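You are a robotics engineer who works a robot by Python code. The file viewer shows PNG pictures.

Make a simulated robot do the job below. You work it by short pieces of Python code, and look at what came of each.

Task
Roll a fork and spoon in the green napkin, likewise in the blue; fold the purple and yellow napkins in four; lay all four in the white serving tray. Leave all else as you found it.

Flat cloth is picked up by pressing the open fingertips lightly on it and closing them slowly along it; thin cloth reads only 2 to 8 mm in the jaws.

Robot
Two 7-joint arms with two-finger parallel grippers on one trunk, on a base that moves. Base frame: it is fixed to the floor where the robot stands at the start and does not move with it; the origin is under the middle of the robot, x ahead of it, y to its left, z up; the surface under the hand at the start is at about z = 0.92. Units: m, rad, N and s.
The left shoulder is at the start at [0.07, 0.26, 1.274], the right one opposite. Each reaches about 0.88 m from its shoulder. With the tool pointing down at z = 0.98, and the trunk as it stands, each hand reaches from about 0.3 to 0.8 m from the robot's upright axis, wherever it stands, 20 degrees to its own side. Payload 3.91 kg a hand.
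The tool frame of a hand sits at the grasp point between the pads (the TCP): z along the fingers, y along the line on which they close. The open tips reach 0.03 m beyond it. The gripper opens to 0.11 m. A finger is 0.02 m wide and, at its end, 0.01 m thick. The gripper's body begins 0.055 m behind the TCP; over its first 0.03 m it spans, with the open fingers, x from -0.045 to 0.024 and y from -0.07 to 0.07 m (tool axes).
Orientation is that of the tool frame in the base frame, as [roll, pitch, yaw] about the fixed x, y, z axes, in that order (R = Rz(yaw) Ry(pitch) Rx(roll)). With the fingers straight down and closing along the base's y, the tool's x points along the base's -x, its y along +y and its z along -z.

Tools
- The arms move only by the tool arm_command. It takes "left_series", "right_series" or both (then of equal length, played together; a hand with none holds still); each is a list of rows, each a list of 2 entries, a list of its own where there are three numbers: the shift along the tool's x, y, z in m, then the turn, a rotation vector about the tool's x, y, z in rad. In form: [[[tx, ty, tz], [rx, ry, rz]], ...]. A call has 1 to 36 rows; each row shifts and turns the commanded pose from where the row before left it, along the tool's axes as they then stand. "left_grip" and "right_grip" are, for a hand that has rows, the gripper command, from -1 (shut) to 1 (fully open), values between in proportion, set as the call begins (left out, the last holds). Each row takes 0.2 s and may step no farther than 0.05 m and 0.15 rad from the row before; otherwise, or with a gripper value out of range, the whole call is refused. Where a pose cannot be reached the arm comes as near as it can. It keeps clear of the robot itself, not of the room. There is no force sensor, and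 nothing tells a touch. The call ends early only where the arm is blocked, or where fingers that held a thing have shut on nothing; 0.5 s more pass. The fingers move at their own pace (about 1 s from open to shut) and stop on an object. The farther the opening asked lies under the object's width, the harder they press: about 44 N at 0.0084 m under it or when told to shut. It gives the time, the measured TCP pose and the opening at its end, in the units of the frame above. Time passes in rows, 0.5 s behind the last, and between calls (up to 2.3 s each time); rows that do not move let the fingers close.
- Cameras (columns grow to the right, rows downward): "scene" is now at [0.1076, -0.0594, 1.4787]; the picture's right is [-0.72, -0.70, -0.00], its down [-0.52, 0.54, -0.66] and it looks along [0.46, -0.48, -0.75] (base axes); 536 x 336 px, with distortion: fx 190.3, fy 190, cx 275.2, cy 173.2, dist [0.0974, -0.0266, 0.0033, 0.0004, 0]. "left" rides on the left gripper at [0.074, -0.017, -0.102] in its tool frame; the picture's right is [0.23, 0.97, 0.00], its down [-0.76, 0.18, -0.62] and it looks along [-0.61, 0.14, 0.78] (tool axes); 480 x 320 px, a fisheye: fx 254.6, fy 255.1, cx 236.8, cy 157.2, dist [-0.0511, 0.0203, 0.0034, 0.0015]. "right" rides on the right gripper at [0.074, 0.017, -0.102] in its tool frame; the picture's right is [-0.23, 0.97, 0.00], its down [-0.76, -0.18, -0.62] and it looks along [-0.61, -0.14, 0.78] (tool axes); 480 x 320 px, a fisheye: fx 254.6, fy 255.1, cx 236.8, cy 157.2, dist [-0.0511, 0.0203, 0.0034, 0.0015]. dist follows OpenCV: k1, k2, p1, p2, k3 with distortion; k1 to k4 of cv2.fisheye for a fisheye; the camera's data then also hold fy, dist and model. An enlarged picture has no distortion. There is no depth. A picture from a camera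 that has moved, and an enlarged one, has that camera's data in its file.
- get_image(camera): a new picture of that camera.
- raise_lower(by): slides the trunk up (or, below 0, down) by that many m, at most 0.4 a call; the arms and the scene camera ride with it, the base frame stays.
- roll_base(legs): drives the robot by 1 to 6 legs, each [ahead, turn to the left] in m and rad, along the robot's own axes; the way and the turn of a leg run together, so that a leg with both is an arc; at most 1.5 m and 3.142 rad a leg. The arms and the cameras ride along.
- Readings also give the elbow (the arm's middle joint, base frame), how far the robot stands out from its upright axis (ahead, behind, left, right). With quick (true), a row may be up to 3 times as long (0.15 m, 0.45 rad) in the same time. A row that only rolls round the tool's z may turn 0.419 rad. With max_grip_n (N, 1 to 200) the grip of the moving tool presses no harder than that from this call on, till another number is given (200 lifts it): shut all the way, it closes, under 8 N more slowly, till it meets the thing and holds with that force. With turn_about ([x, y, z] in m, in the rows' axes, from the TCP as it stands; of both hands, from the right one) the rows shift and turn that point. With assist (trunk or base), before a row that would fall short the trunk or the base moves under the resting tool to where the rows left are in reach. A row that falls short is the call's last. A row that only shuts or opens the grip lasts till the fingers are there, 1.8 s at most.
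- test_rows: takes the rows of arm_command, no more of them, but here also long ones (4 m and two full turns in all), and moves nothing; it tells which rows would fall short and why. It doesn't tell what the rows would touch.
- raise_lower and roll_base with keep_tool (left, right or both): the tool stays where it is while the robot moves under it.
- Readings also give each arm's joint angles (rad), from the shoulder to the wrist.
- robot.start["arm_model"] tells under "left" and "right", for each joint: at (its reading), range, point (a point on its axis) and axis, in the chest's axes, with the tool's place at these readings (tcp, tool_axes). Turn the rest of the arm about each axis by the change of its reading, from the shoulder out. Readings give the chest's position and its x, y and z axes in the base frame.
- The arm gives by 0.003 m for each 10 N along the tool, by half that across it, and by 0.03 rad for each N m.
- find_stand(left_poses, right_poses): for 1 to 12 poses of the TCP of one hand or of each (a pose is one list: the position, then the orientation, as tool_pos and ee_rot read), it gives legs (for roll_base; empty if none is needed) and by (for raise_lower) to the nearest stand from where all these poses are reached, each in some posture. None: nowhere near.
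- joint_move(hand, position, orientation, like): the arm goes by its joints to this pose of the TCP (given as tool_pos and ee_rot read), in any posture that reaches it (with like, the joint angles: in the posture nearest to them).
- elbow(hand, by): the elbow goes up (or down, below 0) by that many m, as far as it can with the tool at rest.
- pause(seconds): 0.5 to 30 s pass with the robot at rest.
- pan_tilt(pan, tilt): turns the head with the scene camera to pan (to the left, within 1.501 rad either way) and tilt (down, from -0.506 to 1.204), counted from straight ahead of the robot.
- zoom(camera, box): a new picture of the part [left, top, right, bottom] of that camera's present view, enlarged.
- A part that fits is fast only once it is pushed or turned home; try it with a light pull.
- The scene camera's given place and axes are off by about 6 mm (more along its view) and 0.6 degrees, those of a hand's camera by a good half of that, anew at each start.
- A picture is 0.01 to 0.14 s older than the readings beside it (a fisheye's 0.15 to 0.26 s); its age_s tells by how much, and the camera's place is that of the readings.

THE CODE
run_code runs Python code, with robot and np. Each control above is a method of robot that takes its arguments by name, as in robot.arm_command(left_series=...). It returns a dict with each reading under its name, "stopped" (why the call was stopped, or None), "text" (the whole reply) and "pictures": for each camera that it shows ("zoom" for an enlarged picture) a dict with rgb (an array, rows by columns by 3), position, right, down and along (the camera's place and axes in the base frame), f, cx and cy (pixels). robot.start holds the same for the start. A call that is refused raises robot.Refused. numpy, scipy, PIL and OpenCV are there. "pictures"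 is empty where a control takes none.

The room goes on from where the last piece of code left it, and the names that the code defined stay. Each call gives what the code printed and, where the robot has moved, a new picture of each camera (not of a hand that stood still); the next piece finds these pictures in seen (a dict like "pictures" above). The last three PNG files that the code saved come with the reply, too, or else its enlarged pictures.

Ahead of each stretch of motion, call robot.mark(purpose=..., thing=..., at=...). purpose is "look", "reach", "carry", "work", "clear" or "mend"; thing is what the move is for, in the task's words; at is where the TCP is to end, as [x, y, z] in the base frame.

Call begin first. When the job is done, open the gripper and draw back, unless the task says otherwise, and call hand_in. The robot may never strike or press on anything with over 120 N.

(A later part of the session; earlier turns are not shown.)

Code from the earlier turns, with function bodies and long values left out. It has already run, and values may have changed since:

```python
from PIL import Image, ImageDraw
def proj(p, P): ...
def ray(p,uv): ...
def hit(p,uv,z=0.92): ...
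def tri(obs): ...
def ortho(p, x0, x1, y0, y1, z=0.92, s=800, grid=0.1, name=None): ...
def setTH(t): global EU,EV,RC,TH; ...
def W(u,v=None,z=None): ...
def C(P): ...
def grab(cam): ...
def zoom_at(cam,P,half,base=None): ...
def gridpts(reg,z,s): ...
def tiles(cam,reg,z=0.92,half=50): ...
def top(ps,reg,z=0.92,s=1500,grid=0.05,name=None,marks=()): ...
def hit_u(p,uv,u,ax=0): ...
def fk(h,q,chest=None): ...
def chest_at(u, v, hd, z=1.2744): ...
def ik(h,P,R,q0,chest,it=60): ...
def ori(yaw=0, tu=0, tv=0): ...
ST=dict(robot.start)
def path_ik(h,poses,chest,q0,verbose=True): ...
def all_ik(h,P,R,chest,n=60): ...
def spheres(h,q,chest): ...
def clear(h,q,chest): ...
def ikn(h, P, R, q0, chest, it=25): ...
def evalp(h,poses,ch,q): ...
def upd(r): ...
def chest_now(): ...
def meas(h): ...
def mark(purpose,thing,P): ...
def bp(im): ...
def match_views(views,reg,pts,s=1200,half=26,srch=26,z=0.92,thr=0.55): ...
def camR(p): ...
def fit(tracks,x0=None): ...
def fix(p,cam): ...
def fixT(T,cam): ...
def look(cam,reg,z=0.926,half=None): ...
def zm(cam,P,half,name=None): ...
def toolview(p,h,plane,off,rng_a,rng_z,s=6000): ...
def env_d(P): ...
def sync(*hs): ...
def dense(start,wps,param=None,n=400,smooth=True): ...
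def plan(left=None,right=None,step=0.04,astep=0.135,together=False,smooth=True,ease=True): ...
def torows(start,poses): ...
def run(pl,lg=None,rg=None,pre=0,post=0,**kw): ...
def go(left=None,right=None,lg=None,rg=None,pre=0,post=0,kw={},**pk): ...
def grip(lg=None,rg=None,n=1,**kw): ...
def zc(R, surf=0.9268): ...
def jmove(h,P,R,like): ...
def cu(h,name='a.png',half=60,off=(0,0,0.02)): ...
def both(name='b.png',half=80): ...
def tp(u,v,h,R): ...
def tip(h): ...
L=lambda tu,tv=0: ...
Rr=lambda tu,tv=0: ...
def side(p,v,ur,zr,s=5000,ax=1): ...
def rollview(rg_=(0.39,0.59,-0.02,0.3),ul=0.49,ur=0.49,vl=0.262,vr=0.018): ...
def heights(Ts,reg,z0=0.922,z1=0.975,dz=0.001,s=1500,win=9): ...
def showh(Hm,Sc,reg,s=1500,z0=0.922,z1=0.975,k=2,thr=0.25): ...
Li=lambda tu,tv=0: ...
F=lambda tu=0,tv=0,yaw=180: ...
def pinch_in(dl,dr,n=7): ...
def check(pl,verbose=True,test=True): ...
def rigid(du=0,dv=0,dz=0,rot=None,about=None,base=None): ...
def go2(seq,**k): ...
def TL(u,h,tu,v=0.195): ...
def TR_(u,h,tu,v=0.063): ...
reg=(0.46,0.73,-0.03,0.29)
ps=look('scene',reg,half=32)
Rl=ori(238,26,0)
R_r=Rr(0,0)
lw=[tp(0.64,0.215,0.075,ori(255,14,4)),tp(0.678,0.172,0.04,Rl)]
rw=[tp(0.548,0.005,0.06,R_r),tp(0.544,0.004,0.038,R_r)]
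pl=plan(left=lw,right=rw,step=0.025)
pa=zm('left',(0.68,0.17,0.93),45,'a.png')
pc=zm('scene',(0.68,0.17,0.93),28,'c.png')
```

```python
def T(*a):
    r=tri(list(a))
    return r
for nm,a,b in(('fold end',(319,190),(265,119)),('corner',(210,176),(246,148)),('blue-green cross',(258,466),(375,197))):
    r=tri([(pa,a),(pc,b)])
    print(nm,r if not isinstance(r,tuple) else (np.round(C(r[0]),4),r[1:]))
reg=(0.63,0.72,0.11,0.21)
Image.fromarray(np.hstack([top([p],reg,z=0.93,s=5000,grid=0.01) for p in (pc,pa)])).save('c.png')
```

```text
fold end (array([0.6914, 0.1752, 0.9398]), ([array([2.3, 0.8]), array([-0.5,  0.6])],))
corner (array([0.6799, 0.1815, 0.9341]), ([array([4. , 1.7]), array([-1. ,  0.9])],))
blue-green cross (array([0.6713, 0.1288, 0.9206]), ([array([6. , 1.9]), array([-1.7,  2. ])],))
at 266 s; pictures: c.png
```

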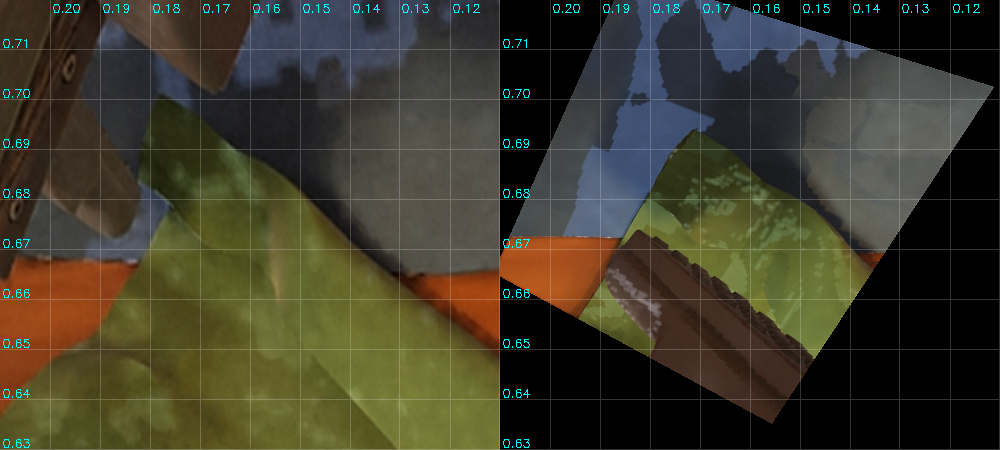

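```python
Rl=F(21,0);R_r=Rr(0,0)
print(zc(Rl),tp(0.679,0.166,0.0055,Rl)[0])
lw=[tp(0.679,0.166,0.03,ori(190,22,0)),tp(0.679,0.166,0.0055,Rl)]
rw=[tp(0.543,0.003,0.02,R_r),tp(0.543,0.003,-0.001,R_r)]
pl=plan(left=lw,right=rw,step=0.012);check(pl)
run(pl,lg=0.046,rg=0.046)
both('a.png',70)
```

```text
0.9524312417818405 [0.67039917 0.166      0.95510593]
left 10 rows; err 0.000 margin 0.43 clear L/R/TV/back [0.12  0.959 0.039 0.189] [1 6 9 9] q [ 1.71  0.07 -2.09  1.49 -0.96 -0.17 -0.3 ] elb [0.48 0.35 1.31]
right 10 rows; err 0.000 margin 0.35 clear L/R/TV/back [0.495 0.58  0.04  0.282] [0 0 9 9] q [ 1.77  0.16 -2.1   1.89 -1.04  0.04  1.84] elb [ 0.56 -0.2   1.33]
left t268.9 at [0.6705 0.1672 0.9553] dev mm [0.1 1.2 0.2] rot [ 0.    -0.001 -0.001] w 0.0465 elb [0.48 0.34 1.32] cl [0.133 0.962 0.041]
right t268.9 at [0.5435 0.0029 0.9505] dev mm [ 0.5 -0.1  0.3] rot [-0.002  0.002  0.   ] w 0.0459 elb [ 0.56 -0.21  1.32] cl [0.496 0.582 0.038]
at 269 s; pictures: scene, right, left, a.png
```

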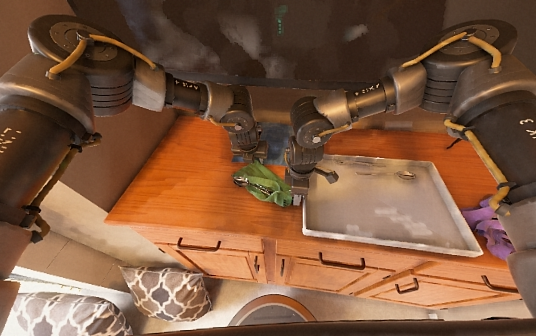

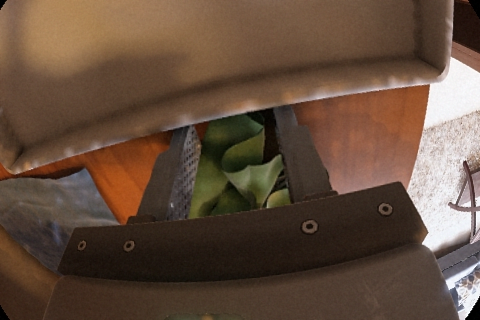

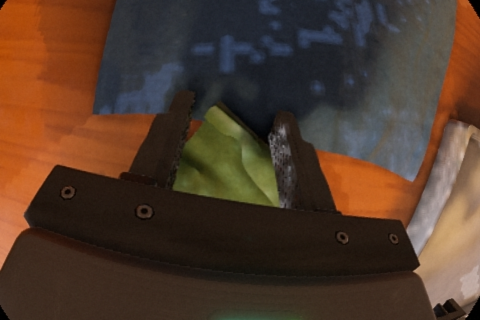

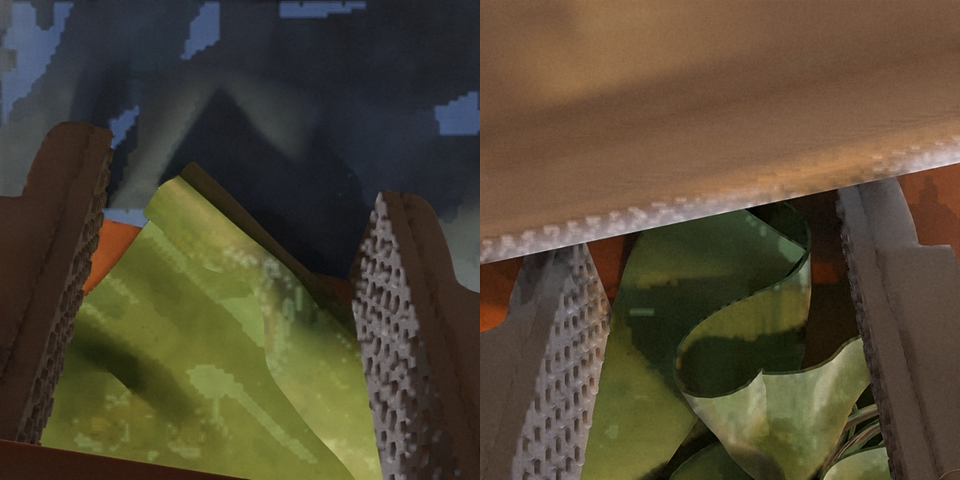

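```python
pinch_in([-0.001,0,0],[0,-0.002,0])
if min(ST['left_width'],ST['right_width'])>0.0008:
    lw=[tp(0.674,0.175,0.025,F(21,0)),tp(0.66,0.195,0.045,F(21,0))]
    rw=[tp(0.55,0.004,0.022,R_r),tp(0.575,0.008,0.045,Rr(5,0))]
    pl=plan(left=lw,right=rw,together=True,step=0.012);check(pl)
    run(pl,max_grip_n=20)
both('a.png',110)
zm('scene',(0.57,0.12,0.94),48,'b.png')
```

```text
left t273.9 at [0.6695 0.1668 0.9558] dev mm [0.1 0.8 0.7] rot [-0.003 -0.    -0.003] w 0.0022 elb [0.48 0.34 1.32] cl [0.133 0.961 0.042]
right t273.9 at [0.544  0.0013 0.9506] dev mm [1.  0.3 0.4] rot [-0.003  0.004  0.001] w 0.003 elb [ 0.56 -0.21  1.32] cl [0.496 0.581 0.037]
left 6 rows; err 0.000 margin 0.44 clear L/R/TV/back [0.089 0.962 0.041 0.191] [5 0 0 0] q [ 1.79  0.18 -2.04  1.65 -1.03 -0.17 -0.27] elb [0.47 0.39 1.34]
right 6 rows; err 0.000 margin 0.36 clear L/R/TV/back [0.491 0.582 0.039 0.28 ] [5 0 0 5] q [ 1.87  0.16 -2.08  1.88 -1.07  0.06  1.84] elb [ 0.55 -0.2   1.37]
left t275.8 at [0.6515 0.1961 0.9952] dev mm [0.1 1.1 0.6] rot [-0.003 -0.    -0.003] w 0.002 elb [0.47 0.38 1.36] cl [0.097 0.991 0.049]
right t275.8 at [0.5739 0.0073 0.996 ] dev mm [ 1.  -0.7 -0.1] rot [-0.002 -0.    -0.004] w 0.0027 elb [ 0.56 -0.21  1.36] cl [0.491 0.583 0.043]
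at 276 s; pictures: scene, right, left, a.png, b.png
```

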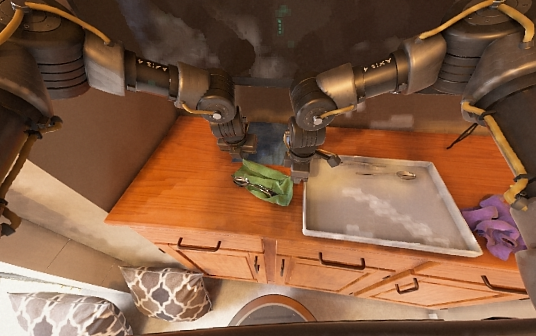

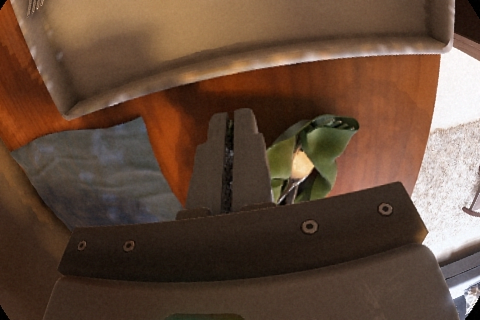

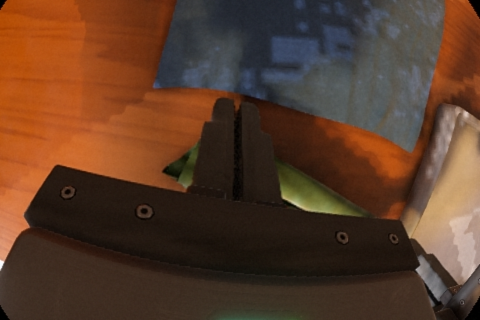

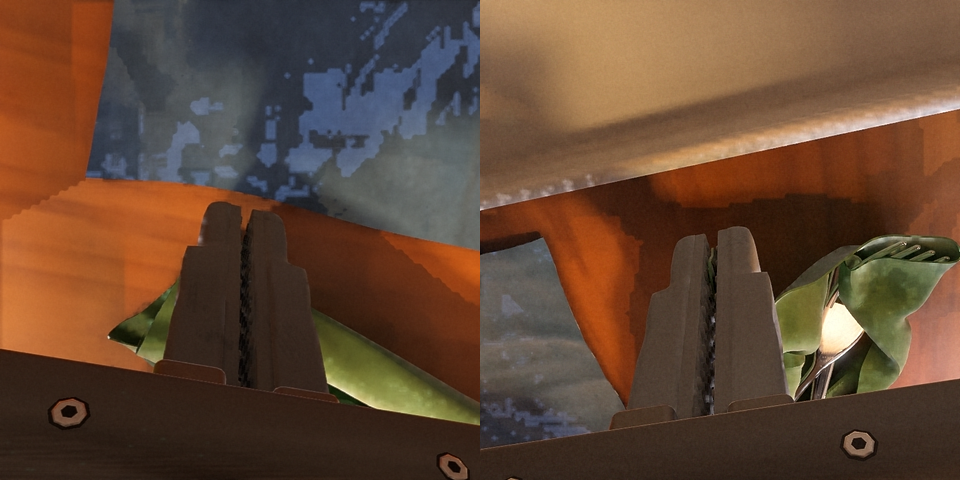

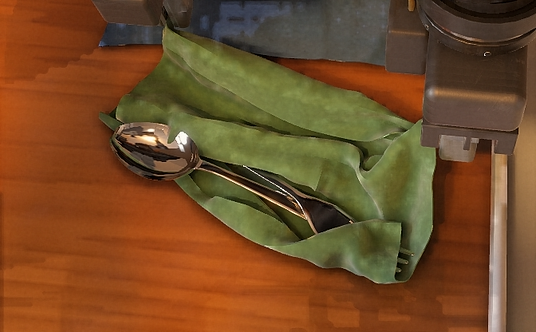

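```python
lw=[tp(0.635,0.215,0.085,F(22,0)),tp(0.60,0.228,0.125,F(22,0))]
rw=[tp(0.58,0.010,0.085,Rr(12,0)),tp(0.57,0.012,0.125,Rr(18,0))]
pl=plan(left=lw,right=rw,together=True,step=0.012);check(pl)
run(pl)
both('a.png',110)
zm('scene',(0.56,0.12,0.96),52,'b.png')
```

```text
left 10 rows; err 0.000 margin 0.40 clear L/R/TV/back [0.047 0.992 0.027 0.211] [9 0 6 0] q [ 2.02  0.3  -2.05  1.99 -1.06 -0.13 -0.08] elb [0.43 0.43 1.42]
right 10 rows; err 0.000 margin 0.34 clear L/R/TV/back [0.487 0.586 0.046 0.28 ] [9 0 0 0] q [ 2.11  0.1  -2.08  2.09 -1.09 -0.02  2.07] elb [ 0.52 -0.18  1.46]
left t278.1 at [0.5907 0.2278 1.0753] dev mm [-0.4 -0.2  0.8] rot [-0.001 -0.002 -0.004] w 0.0022 elb [0.43 0.43 1.43] cl [0.051 1.022 0.033]
right t278.1 at [0.5635 0.0141 1.0749] dev mm [ 1.   2.1 -0.1] rot [0.004 0.002 0.003] w 0.0027 elb [ 0.53 -0.19  1.43] cl [0.485 0.6   0.073]
at 278 s; pictures: scene, right, left, a.png, b.png
```

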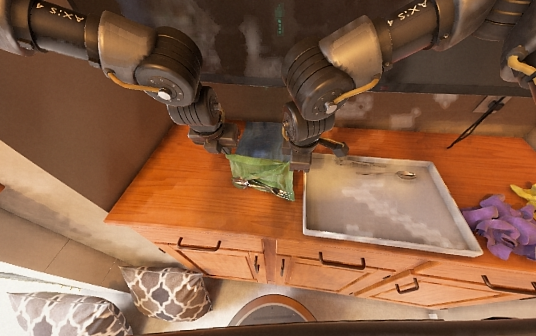

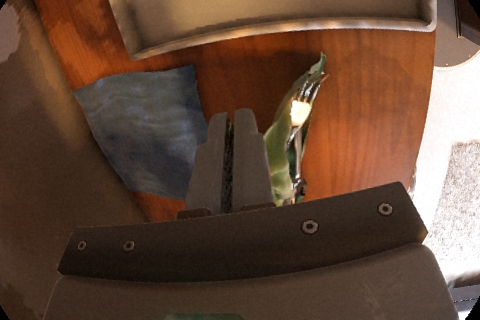

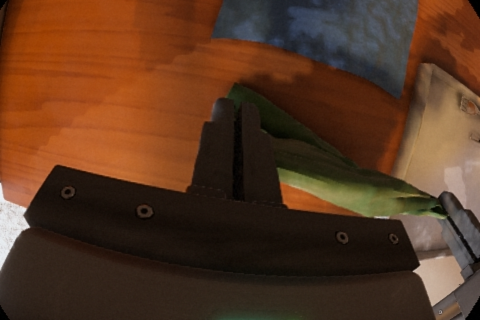

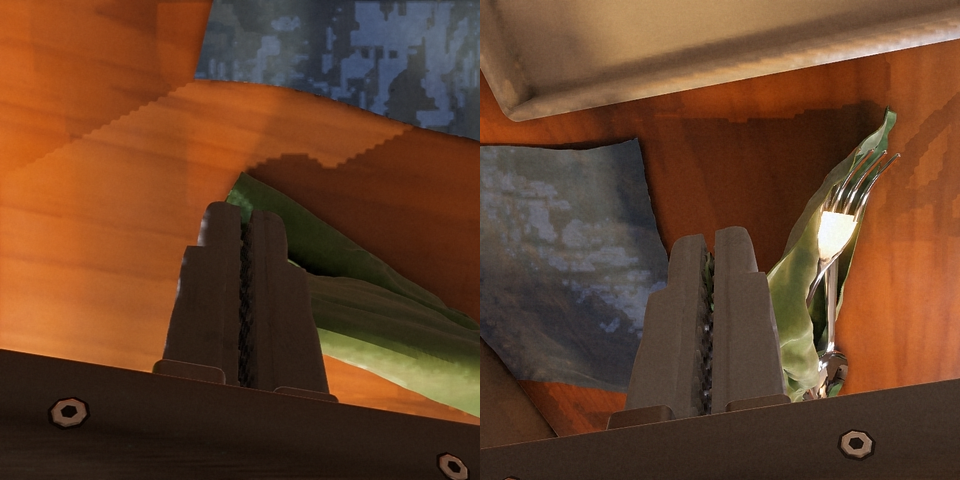

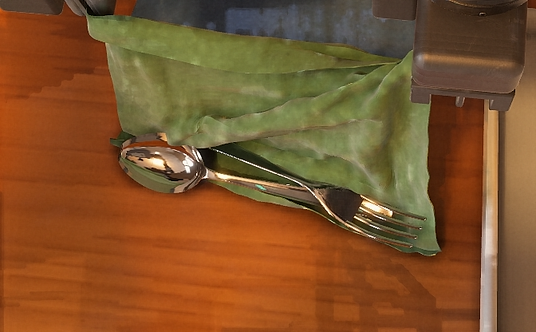

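```python
zm('scene',(0.585,0.19,0.94),28,'a.png')
zm('right',(0.56,0.14,0.94),45,'b.png')
zm('scene',(0.55,0.05,0.97),30,'c.png')
```

```text
at 278 s; pictures: a.png, b.png, c.png
```

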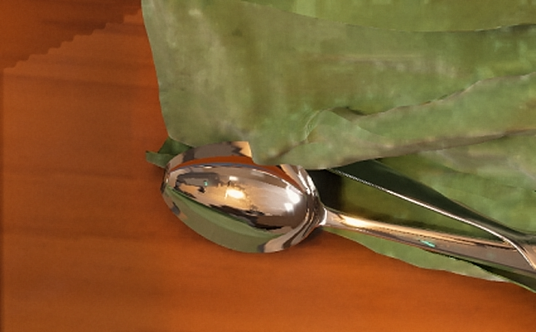

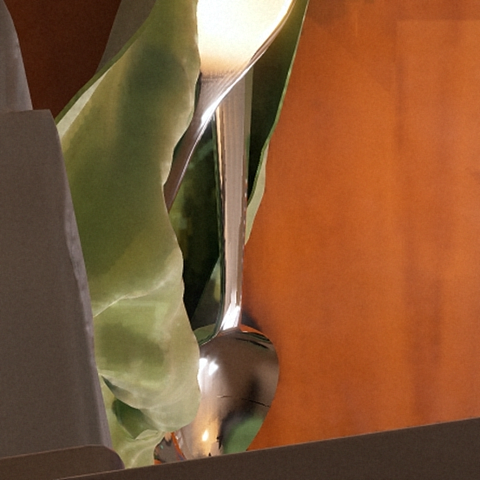

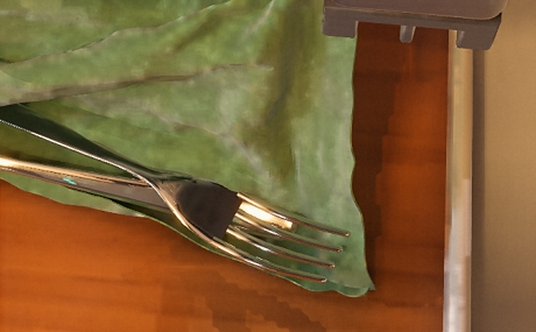

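```python
lw=[tp(0.59,0.221,0.168,F(32,0))]
rw=[tp(0.565,0.014,0.128,Rr(18,0))]
pl=plan(left=lw,right=rw,together=True,step=0.010);check(pl)
run(pl)
zm('scene',(0.585,0.19,0.95),28,'a.png')
zm('scene',(0.56,0.12,0.98),56,'b.png')
zm('right',(0.56,0.12,0.94),60,'c.png')
```

```text
left 6 rows; err 0.000 margin 0.35 clear L/R/TV/back [0.051 1.015 0.034 0.274] [1 5 0 0] q [ 2.14  0.29 -2.07  2.16 -1.06 -0.27  0.09] elb [0.41 0.42 1.46]
right 6 rows; err 0.000 margin 0.32 clear L/R/TV/back [0.485 0.603 0.077 0.308] [5 0 0 0] q [ 2.12  0.09 -2.08  2.1  -1.08 -0.01  2.09] elb [ 0.51 -0.18  1.46]
left t279.6 at [0.5771 0.2216 1.1158] dev mm [-0.2  0.6  0.2] rot [-0.005  0.004 -0.001] w 0.0021 elb [0.41 0.42 1.46] cl [0.052 1.016 0.064]
right t279.6 at [0.5586 0.015  1.078 ] dev mm [ 1.  1. -0.] rot [-0.     0.004  0.001] w 0.0027 elb [ 0.53 -0.19  1.44] cl [0.484 0.602 0.074]
at 280 s; pictures: scene, right, left, a.png, b.png, c.png
```

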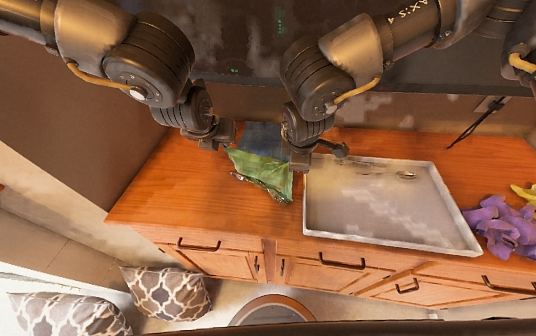

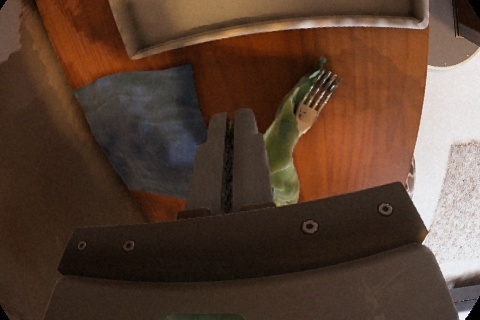

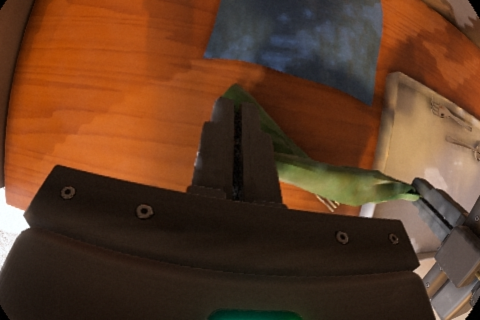

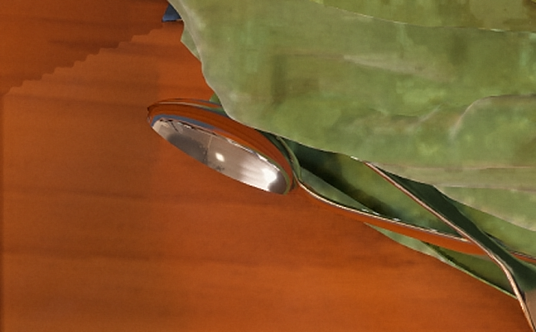

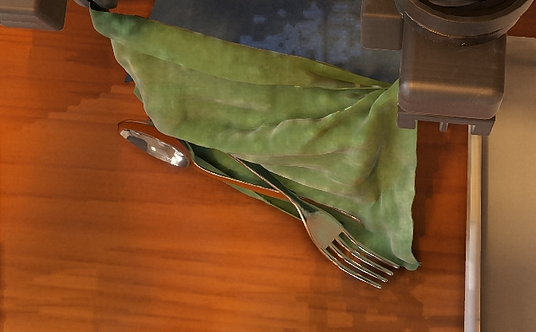

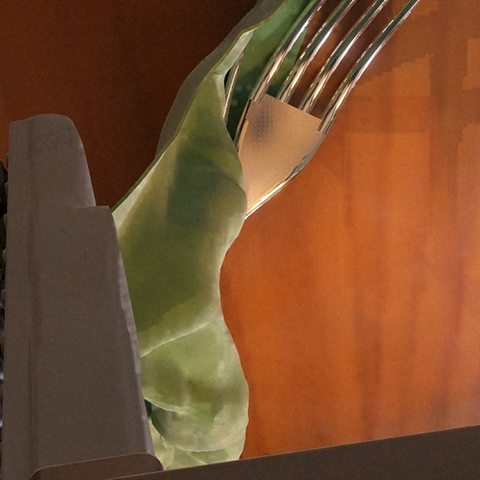

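```python
lw=[tp(0.575,0.222,0.22,F(45,0))]
rw=[tp(0.565,0.012,0.17,Rr(28,0))]
pl=plan(left=lw,right=rw,together=True,step=0.010);check(pl)
run(pl)
zm('scene',(0.56,0.12,1.0),64,'b.png')
zm('right',(0.56,0.12,0.94),80,'c.png')
```

```text
left 7 rows; err 0.000 margin 0.15 clear L/R/TV/back [0.056 1.015 0.068 0.31 ] [0 0 0 0] q [ 2.29  0.24 -2.11  2.36 -1.1  -0.47  0.33] elb [0.38 0.4  1.51]
right 7 rows; err 0.000 margin 0.30 clear L/R/TV/back [0.485 0.605 0.081 0.314] [0 0 0 0] q [ 2.26  0.03 -2.08  2.21 -1.11 -0.08  2.24] elb [ 0.48 -0.16  1.5 ]
left t281.7 at [0.5585 0.2219 1.1646] dev mm [ 0.4 -0.1  0.4] rot [-0.004  0.001  0.002] w 0.0022 elb [0.39 0.41 1.5 ] cl [0.073 1.017 0.112]
right t281.7 at [0.5546 0.0136 1.1186] dev mm [0.8 1.6 0.2] rot [0.004 0.002 0.003] w 0.0027 elb [ 0.49 -0.17  1.49] cl [0.485 0.615 0.089]
at 282 s; pictures: scene, right, left, b.png, c.png
```

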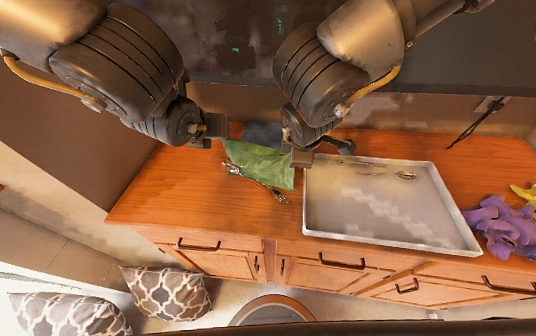

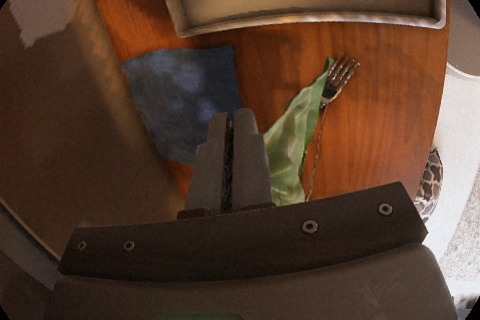

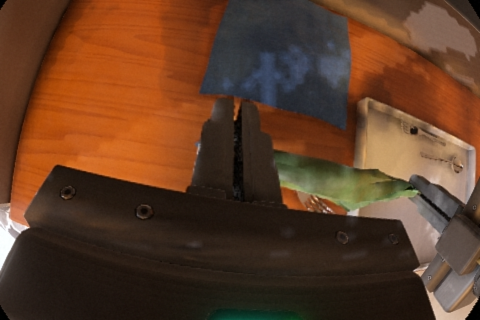

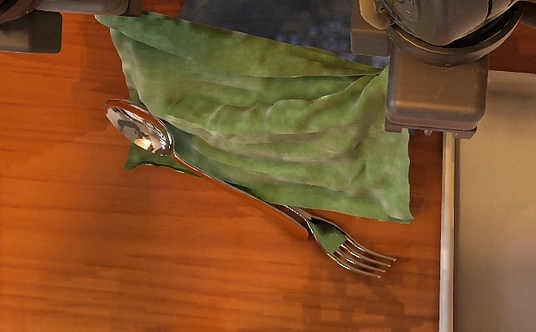

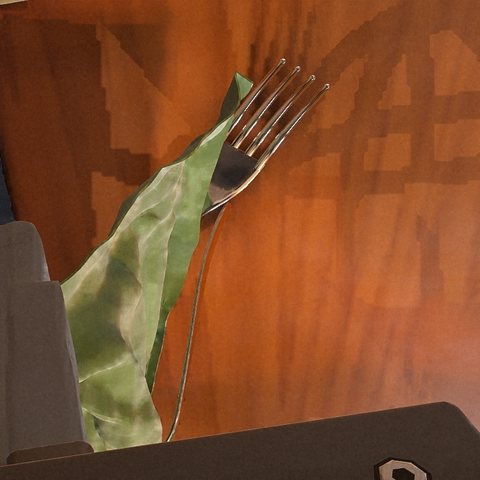

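```python
b=grab('scene')
r=robot.zoom(camera='scene',box=[208,150,268,188]);Image.fromarray(r['pictures']['zoom']['rgb']).save('a.png')
r=robot.zoom(camera='left',box=[250,120,430,240]);Image.fromarray(r['pictures']['zoom']['rgb']).save('b.png')
```

```text
at 283 s; pictures: a.png, b.png
```

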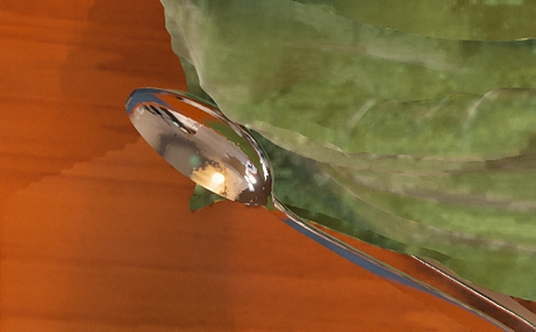

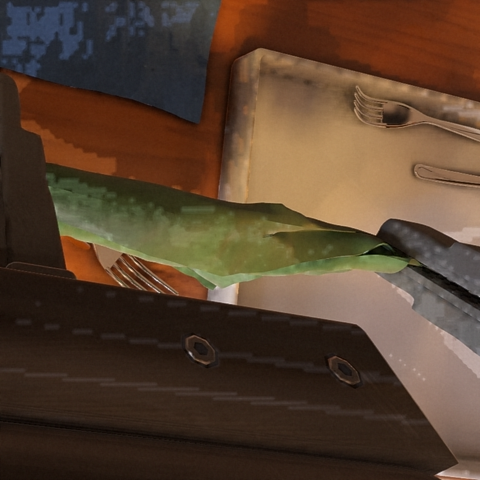

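```python
lw=[tp(0.615,0.232,0.165,F(42,0)),tp(0.675,0.245,0.095,F(42,0))]
rw=[tp(0.625,0.026,0.105,Rr(28,0)),tp(0.70,0.046,0.02,Rr(32,0))]
pl=plan(left=lw,right=rw,together=True,step=0.016);check(pl)
mark('mend','green napkin',rw[-1][0])
run(pl)
zm('scene',(0.60,0.13,0.94),52,'b.png')
```

```text
left 14 rows; err 0.000 margin 0.16 clear L/R/TV/back [0.024 1.017 0.031 0.246] [13  0 11 13] q [ 1.83  0.36 -2.06  1.92 -0.96 -0.62 -0.25] elb [0.44 0.45 1.35]
right 14 rows; err 0.000 margin 0.31 clear L/R/TV/back [0.451 0.617 0.045 0.203] [13  0 13 13] q [ 1.75  0.03 -2.15  1.61 -1.09 -0.39  1.74] elb [ 0.56 -0.15  1.32]
left t286.3 at [0.6591 0.2452 1.0402] dev mm [0.2 0.2 0.2] rot [-0.003 -0.002 -0.003] w 0.0023 elb [0.44 0.44 1.37] cl [0.033 1.04  0.033]
right t286.3 at [0.6873 0.0481 0.9678] dev mm [-0.   2.1  0.2] rot [ 0.     0.004 -0.002] w 0.0027 elb [ 0.55 -0.14  1.33] cl [0.448 0.622 0.048]
at 286 s; pictures: scene, right, left, b.png
```

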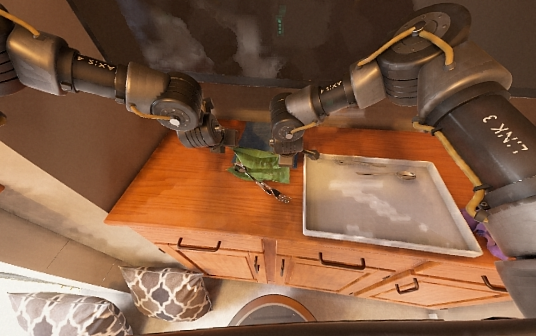

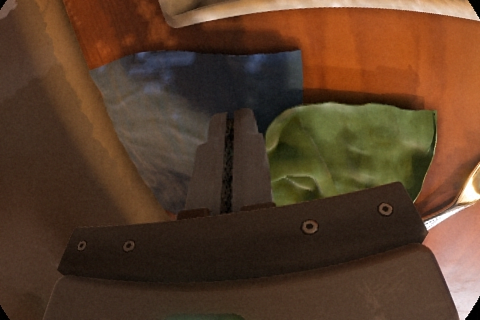

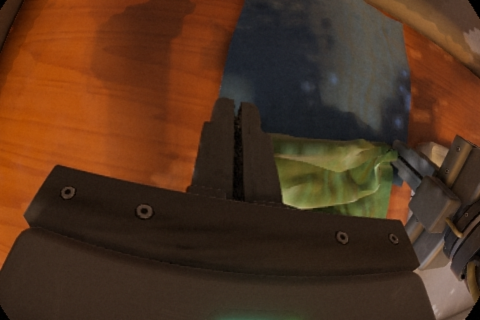

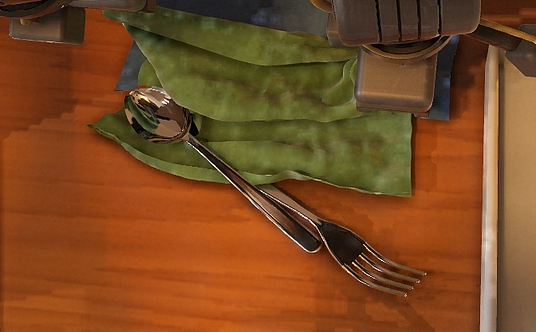

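```python
grip(None,0.024,n=3)
reg=(0.46,0.70,-0.01,0.27)
ps=look('scene',reg,half=30)
top(ps,reg,z=0.93,s=3500,grid=0.02,name='a.png')
```

```text
right t287.9 at [0.6884 0.0455 0.9667] dev mm [ 1.2 -0.5 -0.9] rot [-0.009  0.002  0.   ] w 0.0236 elb [ 0.55 -0.14  1.33] cl [0.449 0.621 0.048]
at 288 s; pictures: scene, right, a.png
```

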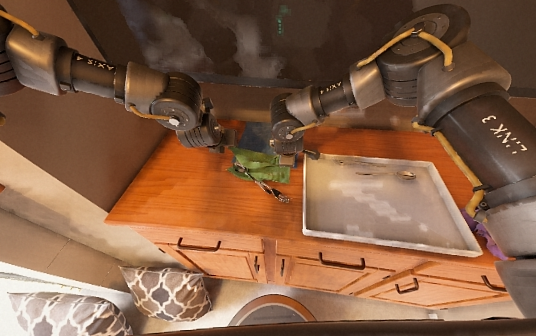

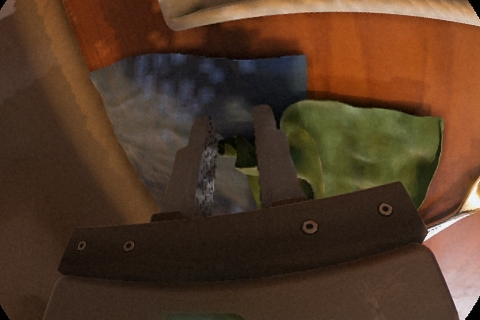

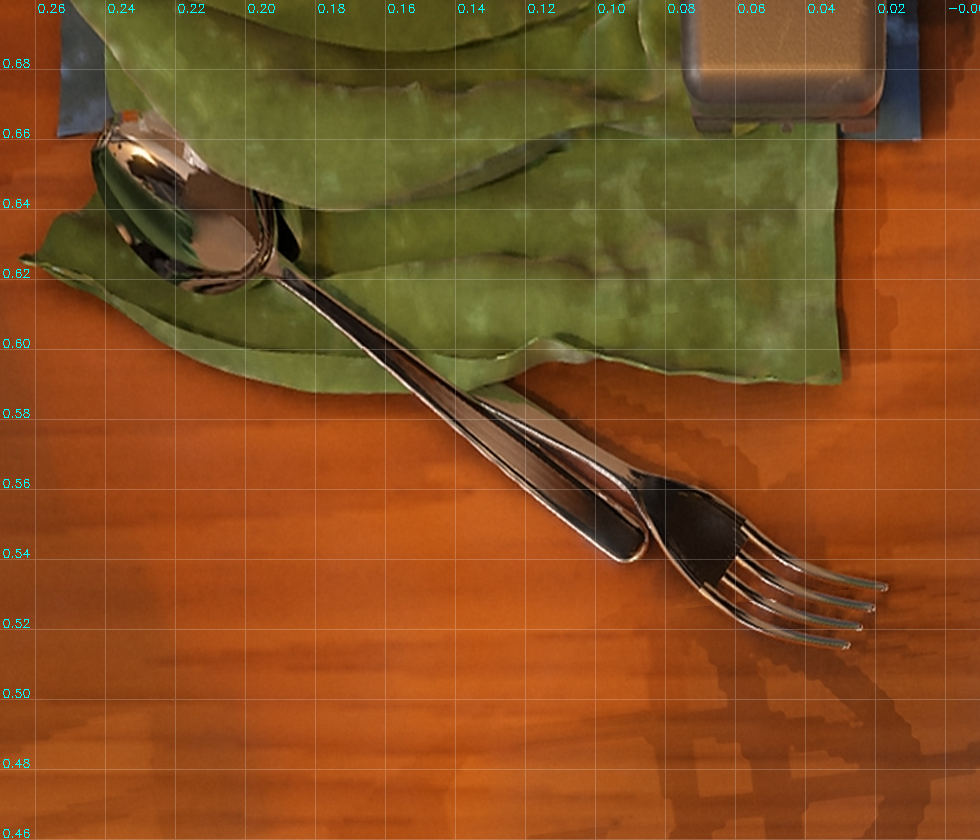

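```python
print([ (j['range']) for j in robot.start['arm_model']['right']['joints']] if 'joints' in robot.start['arm_model']['right'] else robot.start['arm_model']['right'].keys())
Rp=ori(70,0,16)
rw=[tp(0.675,0.04,0.06,Rr(30,0)),tp(0.58,0.075,0.06,ori(78,10,10)),tp(0.548,0.106,0.025,Rp)]
pl=plan(right=rw,step=0.025);check(pl,test=False)
q=np.array(ST['left_joint angles'])
evalp('left',[tp(0.70,0.29,0.085,F(42,12)),tp(0.73,0.33,0.07,F(42,24)),tp(0.70,0.36,0.08,F(36,30)),tp(0.62,0.37,0.08,F(20,32))],chest_now(),q)
evalp('right',[tp(0.592,0.15,0.004,ori(51,0,0)),tp(0.592,0.15,0.004,ori(231,0,0)),tp(0.58,0.125,0.004,ori(61,0,0))],chest_now(),np.array(ST['right_joint angles']))
```

```text
dict_keys(['at', 'range', 'point', 'axis', 'slides', 'tcp', 'tool_axes'])
right 10 rows; err 0.000 margin 0.33 clear L/R/TV/back [0.419 0.597 0.038 0.206] [9 9 9 0] q [ 1.71  0.15 -1.94  1.81 -0.93 -0.01  2.15] elb [ 0.56 -0.19  1.31]
l [0.68406243 0.28544641 1.02955681] e0.000 m0.36 q [ 1.8   0.3  -2.08  1.78 -1.1  -0.64 -0.27] elb [0.45 0.43 1.34] cl [0.043 1.061 0.033]
l [0.7144239  0.32109937 1.01314251] e0.000 m0.27 q [ 1.74  0.22 -2.13  1.58 -1.19 -0.67 -0.33] elb [0.46 0.41 1.32] cl [0.071 1.051 0.042]
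l [0.68654624 0.34878853 1.02361034] e0.000 m0.20 q [ 1.84  0.18 -2.26  1.64 -1.26 -0.53 -0.22] elb [0.46 0.39 1.36] cl [0.087 1.045 0.045]
l [0.61221508 0.35754413 1.02618016] e0.000 m0.17 q [ 1.95  0.13 -2.36  1.81 -1.29 -0.21 -0.12] elb [0.46 0.37 1.4 ] cl [0.102 1.035 0.055]
r [0.592  0.15   0.9552] e0.000 m0.20 q [ 1.7  -0.2  -2.05  1.25 -1.12  0.27  2.32] elb [ 0.53 -0.06  1.31] cl [0.338 0.628 0.054]
r [0.592  0.15   0.9552] e0.573 m0.01 q [ 1.16 -0.39 -0.87  0.9  -1.46 -1.2   2.99] elb [ 0.48 -0.01  1.16] cl [0.229 0.628 0.034]
r [0.58   0.125  0.9552] e0.000 m0.27 q [ 1.71 -0.13 -2.04  1.41 -1.11  0.22  2.21] elb [ 0.54 -0.09  1.31] cl [0.368 0.628 0.06 ]
at 288 s; pictures: scene
```

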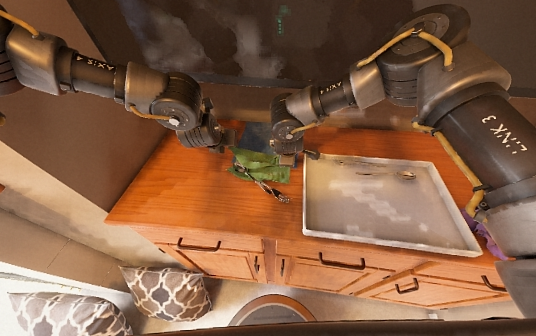

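```python
Rp=ori(70,0,16)
rw=[tp(0.675,0.04,0.06,Rr(30,0)),tp(0.58,0.075,0.06,ori(78,10,10)),tp(0.549,0.110,0.022,Rp),tp(0.549,0.110,0.001,Rp)]
pl=plan(right=rw,step=0.022);check(pl)
mark('mend','spoon',rw[-1][0])
run({'right':pl['right'][:4]})
run({'right':pl['right'][4:]},rg=0.002)
cu('right','a.png',90)
zm('scene',(0.60,0.15,0.94),45,'b.png')
```

```text
right 12 rows; err 0.000 margin 0.32 clear L/R/TV/back [0.415 0.601 0.037 0.206] [10  7 11  0] q [ 1.66  0.14 -1.96  1.76 -0.91 -0.04  2.11] elb [ 0.56 -0.19  1.3 ]
right t289.1 at [0.6423 0.0429 1.008 ] dev mm [ 0.4 -0.5 -1.2] rot [-0.002  0.001  0.001] w 0.0236 elb [ 0.55 -0.17  1.37] cl [0.463 0.612 0.051]
right t291.1 at [0.5499 0.1032 0.9536] dev mm [ 0.9 -0.2  2.3] rot [-0.002 -0.005 -0.006] w 0.0 elb [ 0.56 -0.19  1.29] cl [0.415 0.601 0.038]
at 291 s; pictures: scene, right, a.png, b.png
```

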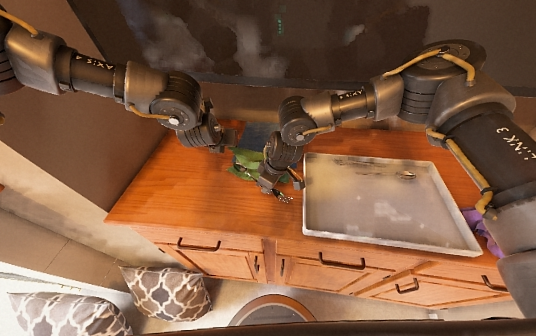

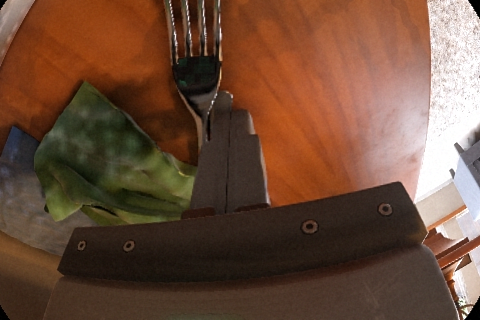

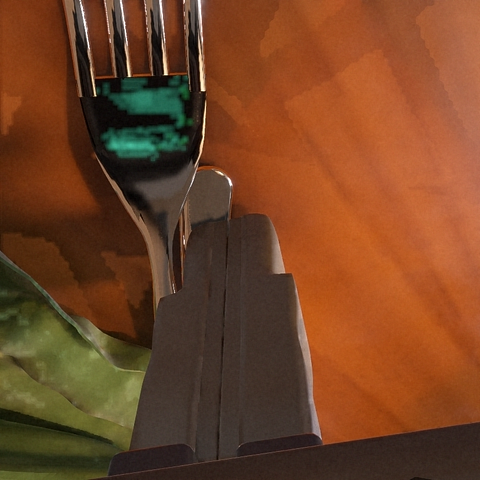

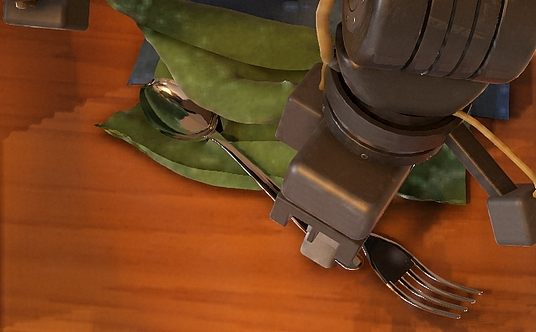

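```python
lw=[tp(0.72,0.305,0.08,F(42,17))]
pl=plan(left=lw,step=0.008);check(pl)
mark('mend','green napkin',lw[-1][0])
run(pl)
zm('scene',(0.63,0.20,0.94),45,'b.png')
cu('left','a.png',130)
```

```text
left 10 rows; err 0.000 margin 0.34 clear L/R/TV/back [0.033 1.041 0.03  0.202] [0 0 3 9] q [ 1.78  0.26 -2.1   1.67 -1.13 -0.63 -0.32] elb [0.46 0.42 1.34]
left t293.6 at [0.7039 0.3009 1.0251] dev mm [-0.3  2.3  1. ] rot [ 0.005 -0.    -0.002] w 0.002 elb [0.46 0.41 1.35] cl [0.066 1.056 0.038]
at 294 s; pictures: scene, left, b.png, a.png
```

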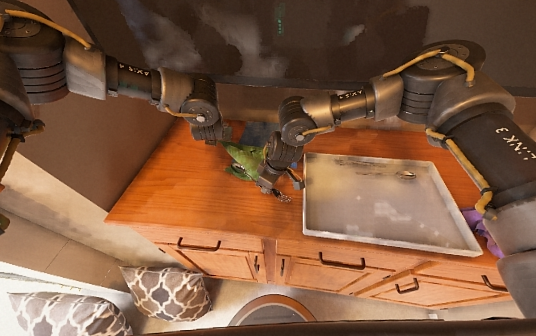

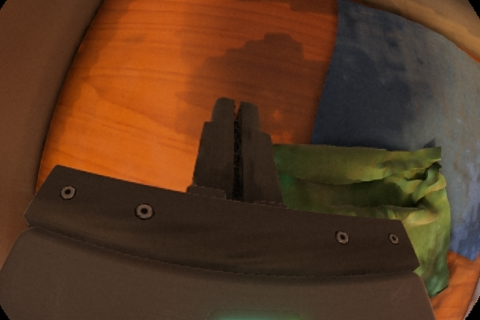

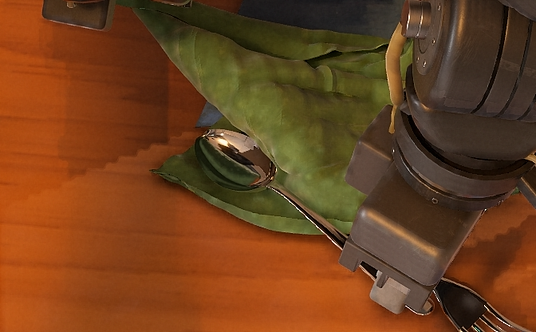

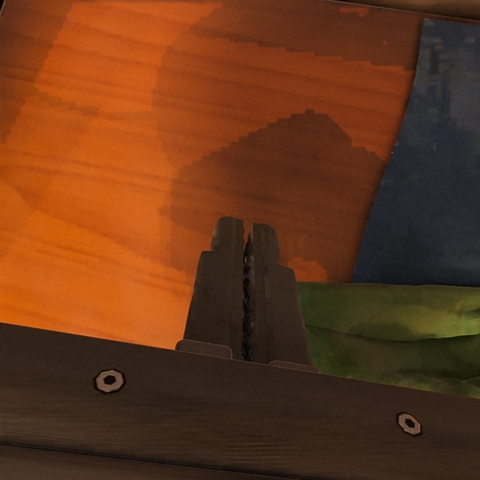

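```python
rw=[tp(0.468,0.108,0.0015,Rp)]
pl=plan(right=rw,step=0.012);check(pl)
mark('mend','spoon',rw[-1][0])
run(pl)
zm('scene',(0.58,0.17,0.94),52,'b.png')
cu('right','a.png',130)
```

```text
right 8 rows; err 0.000 margin 0.49 clear L/R/TV/back [0.415 0.601 0.037 0.279] [0 0 0 0] q [ 1.64  0.09 -1.93  2.01 -0.97 -0.21  2.36] elb [ 0.56 -0.17  1.29]
right t295.8 at [0.4704 0.1019 0.9536] dev mm [2.4 0.5 1.8] rot [-0.002 -0.005 -0.008] w 0.0 elb [ 0.56 -0.17  1.29] cl [0.416 0.61  0.039]
at 296 s; pictures: scene, right, b.png, a.png
```

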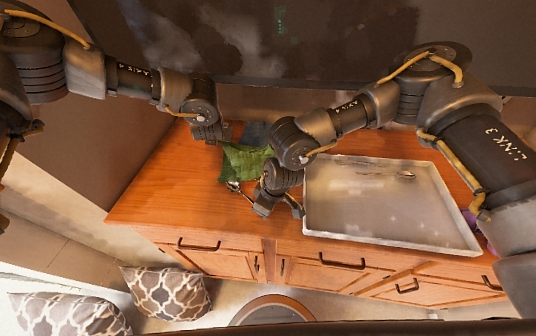

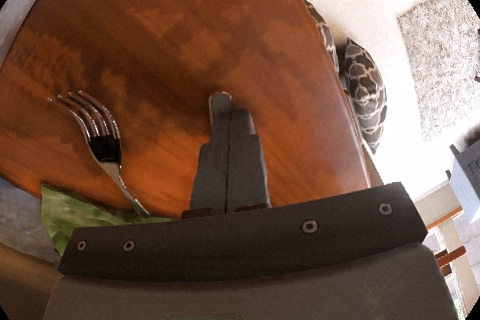

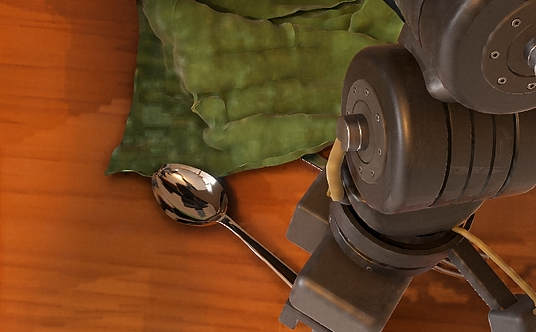

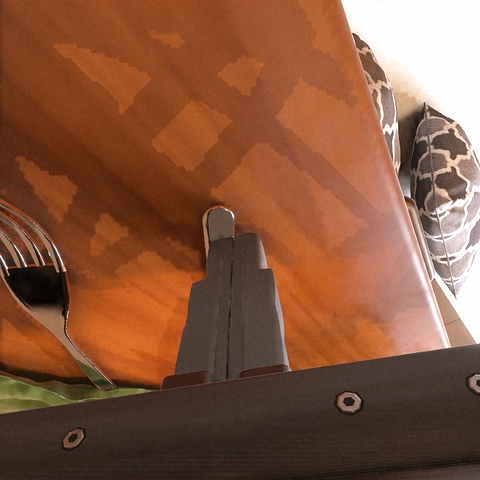

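```python
reg=(0.44,0.66,-0.01,0.31)
ps=look('scene',reg,half=30)
pr=look('right',(0.44,0.62,0.0,0.16),half=60)
Image.fromarray(np.vstack([top(ps,reg,z=0.93,s=3000,grid=0.02),top(pr,reg,z=0.928,s=3000,grid=0.02)])).save('a.png')
```

```text
at 296 s; pictures: a.png
```

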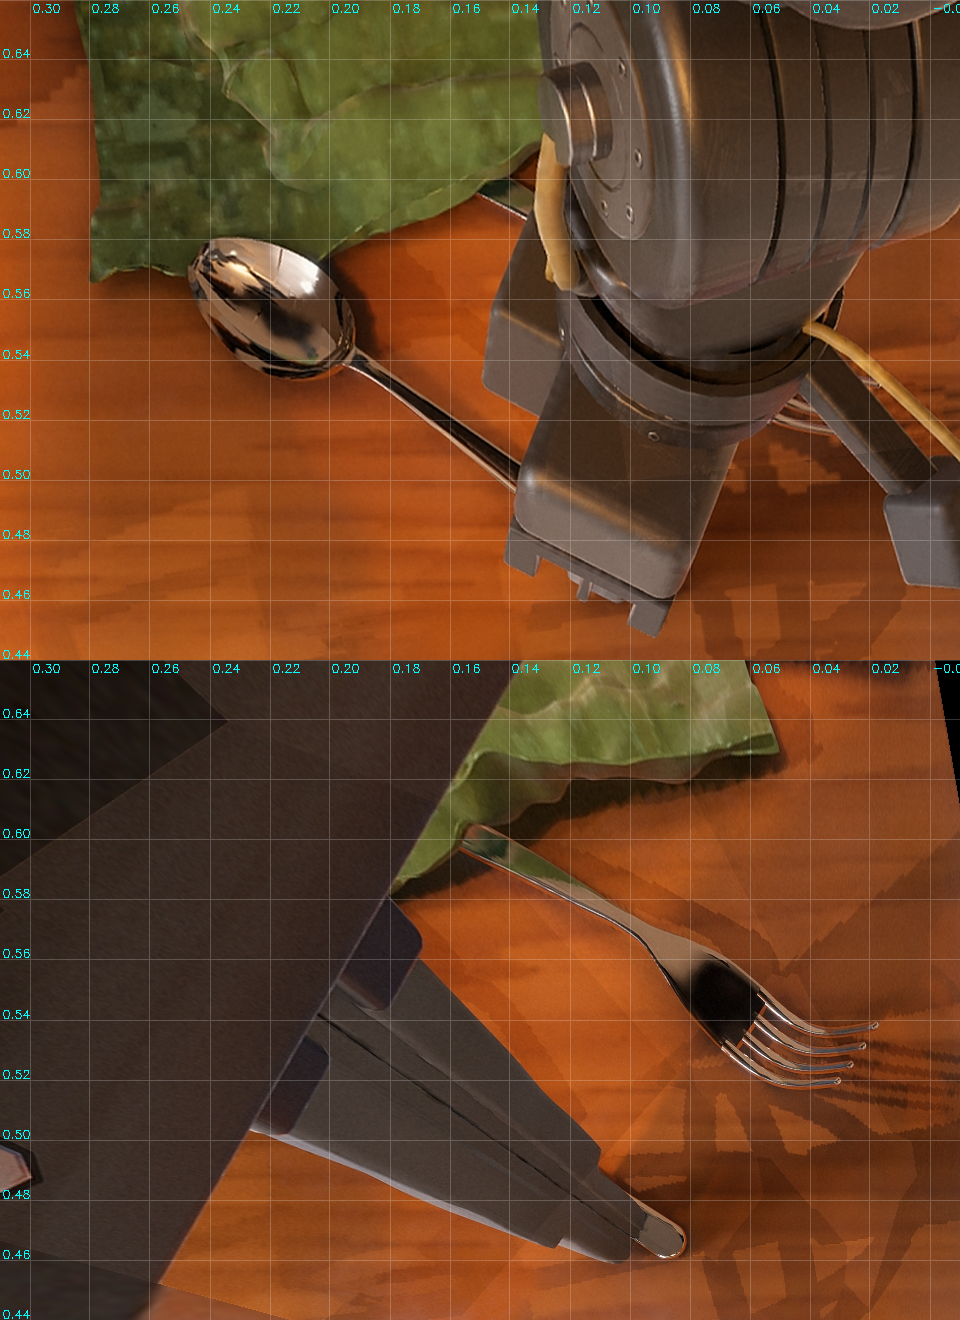

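```python
def oriy(yaw,lean):
    # closing axis level; fingers lean away from the camera side by lean degrees
    y=np.radians(yaw);return ori(yaw,lean*np.cos(y),lean*np.sin(y))
def armgap(ql,qr,ch=None):
    ch=ch or chest_now();A=spheres('left',ql,ch);B=spheres('right',qr,ch)
    return (np.linalg.norm(A[:,None,:3]-B[None,:,:3],axis=2)-A[:,None,3]-B[None,:,3]).min()
def gapplan(pl):
    ch=chest_now();q={h:np.array(ST[h+'_joint angles']) for h in('left','right')};g=[]
    for i in range(len(next(iter(pl.values())))):
        for h in pl: q[h]=ikn(h,*pl[h][i],q[h],ch,it=7)[0]
        g.append(armgap(q['left'],q['right'],ch))
    print('arm gap min %.3f at row %d, end %.3f'%(min(g),int(np.argmin(g)),g[-1]))
print(armgap(ST['left_joint angles'],ST['right_joint angles']))
Rs=oriy(56.6,18)
print(Rs[:,1],zc(Rs))
rw=[tp(0.475,0.112,0.02,Rp),tp(0.506,0.147,0.03,Rs)]
pl=plan(right=rw,step=0.02);check(pl,test=False);gapplan(pl)
```

```text
0.11184884284396357
[-8.34847863e-01  5.50480740e-01 -2.31909369e-17] 0.9524065093404582
right 5 rows; err 0.000 margin 0.35 clear L/R/TV/back [0.369 0.609 0.039 0.281] [4 0 0 0] q [ 1.72 -0.03 -1.91  1.91 -1.05 -0.25  2.65] elb [ 0.55 -0.12  1.32]
arm gap min 0.074 at row 4, end 0.074
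at 296 s; pictures: scene
```

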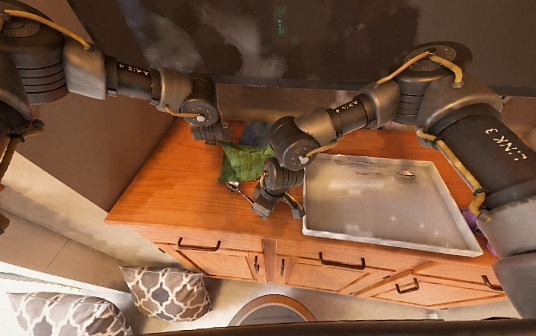

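```python
Rs=oriy(56.6,10)
rw=[tp(0.473,0.111,0.018,Rp),tp(0.506,0.147,0.024,Rs),tp(0.506,0.147,0.0,Rs)]
pl=plan(right=rw,step=0.014);check(pl);gapplan(pl)
mark('reach','spoon',rw[-1][0])
run({'right':pl['right'][:2]})
run({'right':pl['right'][2:]},rg=0.019)
cu('right','a.png',60)
```

```text
right 8 rows; err 0.000 margin 0.30 clear L/R/TV/back [0.358 0.61  0.039 0.281] [5 0 0 0] q [ 1.69 -0.1  -1.95  1.76 -1.07 -0.11  2.58] elb [ 0.54 -0.1   1.31]
arm gap min 0.046 at row 7, end 0.046
right t296.6 at [0.4751 0.1063 0.9684] dev mm [ 0.5  0.5 -0.8] rot [-0.005  0.001 -0.005] w 0.0 elb [ 0.56 -0.17  1.3 ] cl [0.41  0.613 0.04 ]
right t298.2 at [0.505  0.1431 0.9508] dev mm [ 1.3 -0.4 -0. ] rot [-0.005  0.003 -0.002] w 0.019 elb [ 0.54 -0.1   1.3 ] cl [0.357 0.628 0.056]
at 298 s; pictures: scene, right, a.png
```

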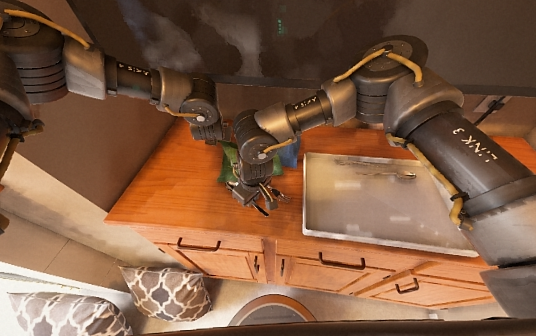

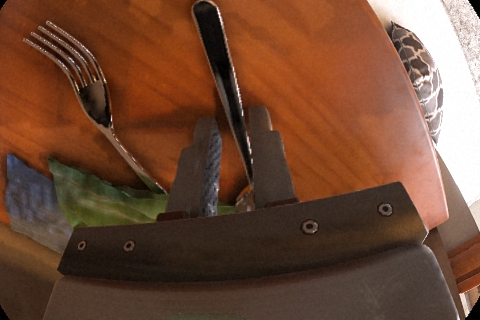

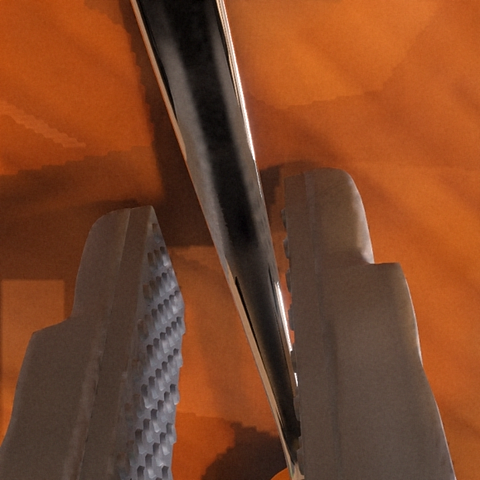

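```python
grip(None,0,n=8,max_grip_n=7)
if ST['right_width']>0.004:
    run(plan(right=[tp(0.506,0.145,0.03,Rs)],step=0.012),max_grip_n=14)
cu('right','a.png',120)
zm('scene',(0.52,0.16,0.95),45,'b.png')
```

```text
right t300.7 at [0.5043 0.1436 0.9508] dev mm [ 0.6  0.1 -0. ] rot [-0.004  0.004 -0.003] w 0.0084 elb [ 0.54 -0.1   1.3 ] cl [0.357 0.628 0.056]
right t301.8 at [0.505  0.1413 0.9795] dev mm [ 1.3 -0.2 -1.3] rot [-0.004  0.004 -0.001] w 0.0083 elb [ 0.54 -0.11  1.32] cl [0.359 0.628 0.056]
at 302 s; pictures: scene, right, a.png, b.png
```

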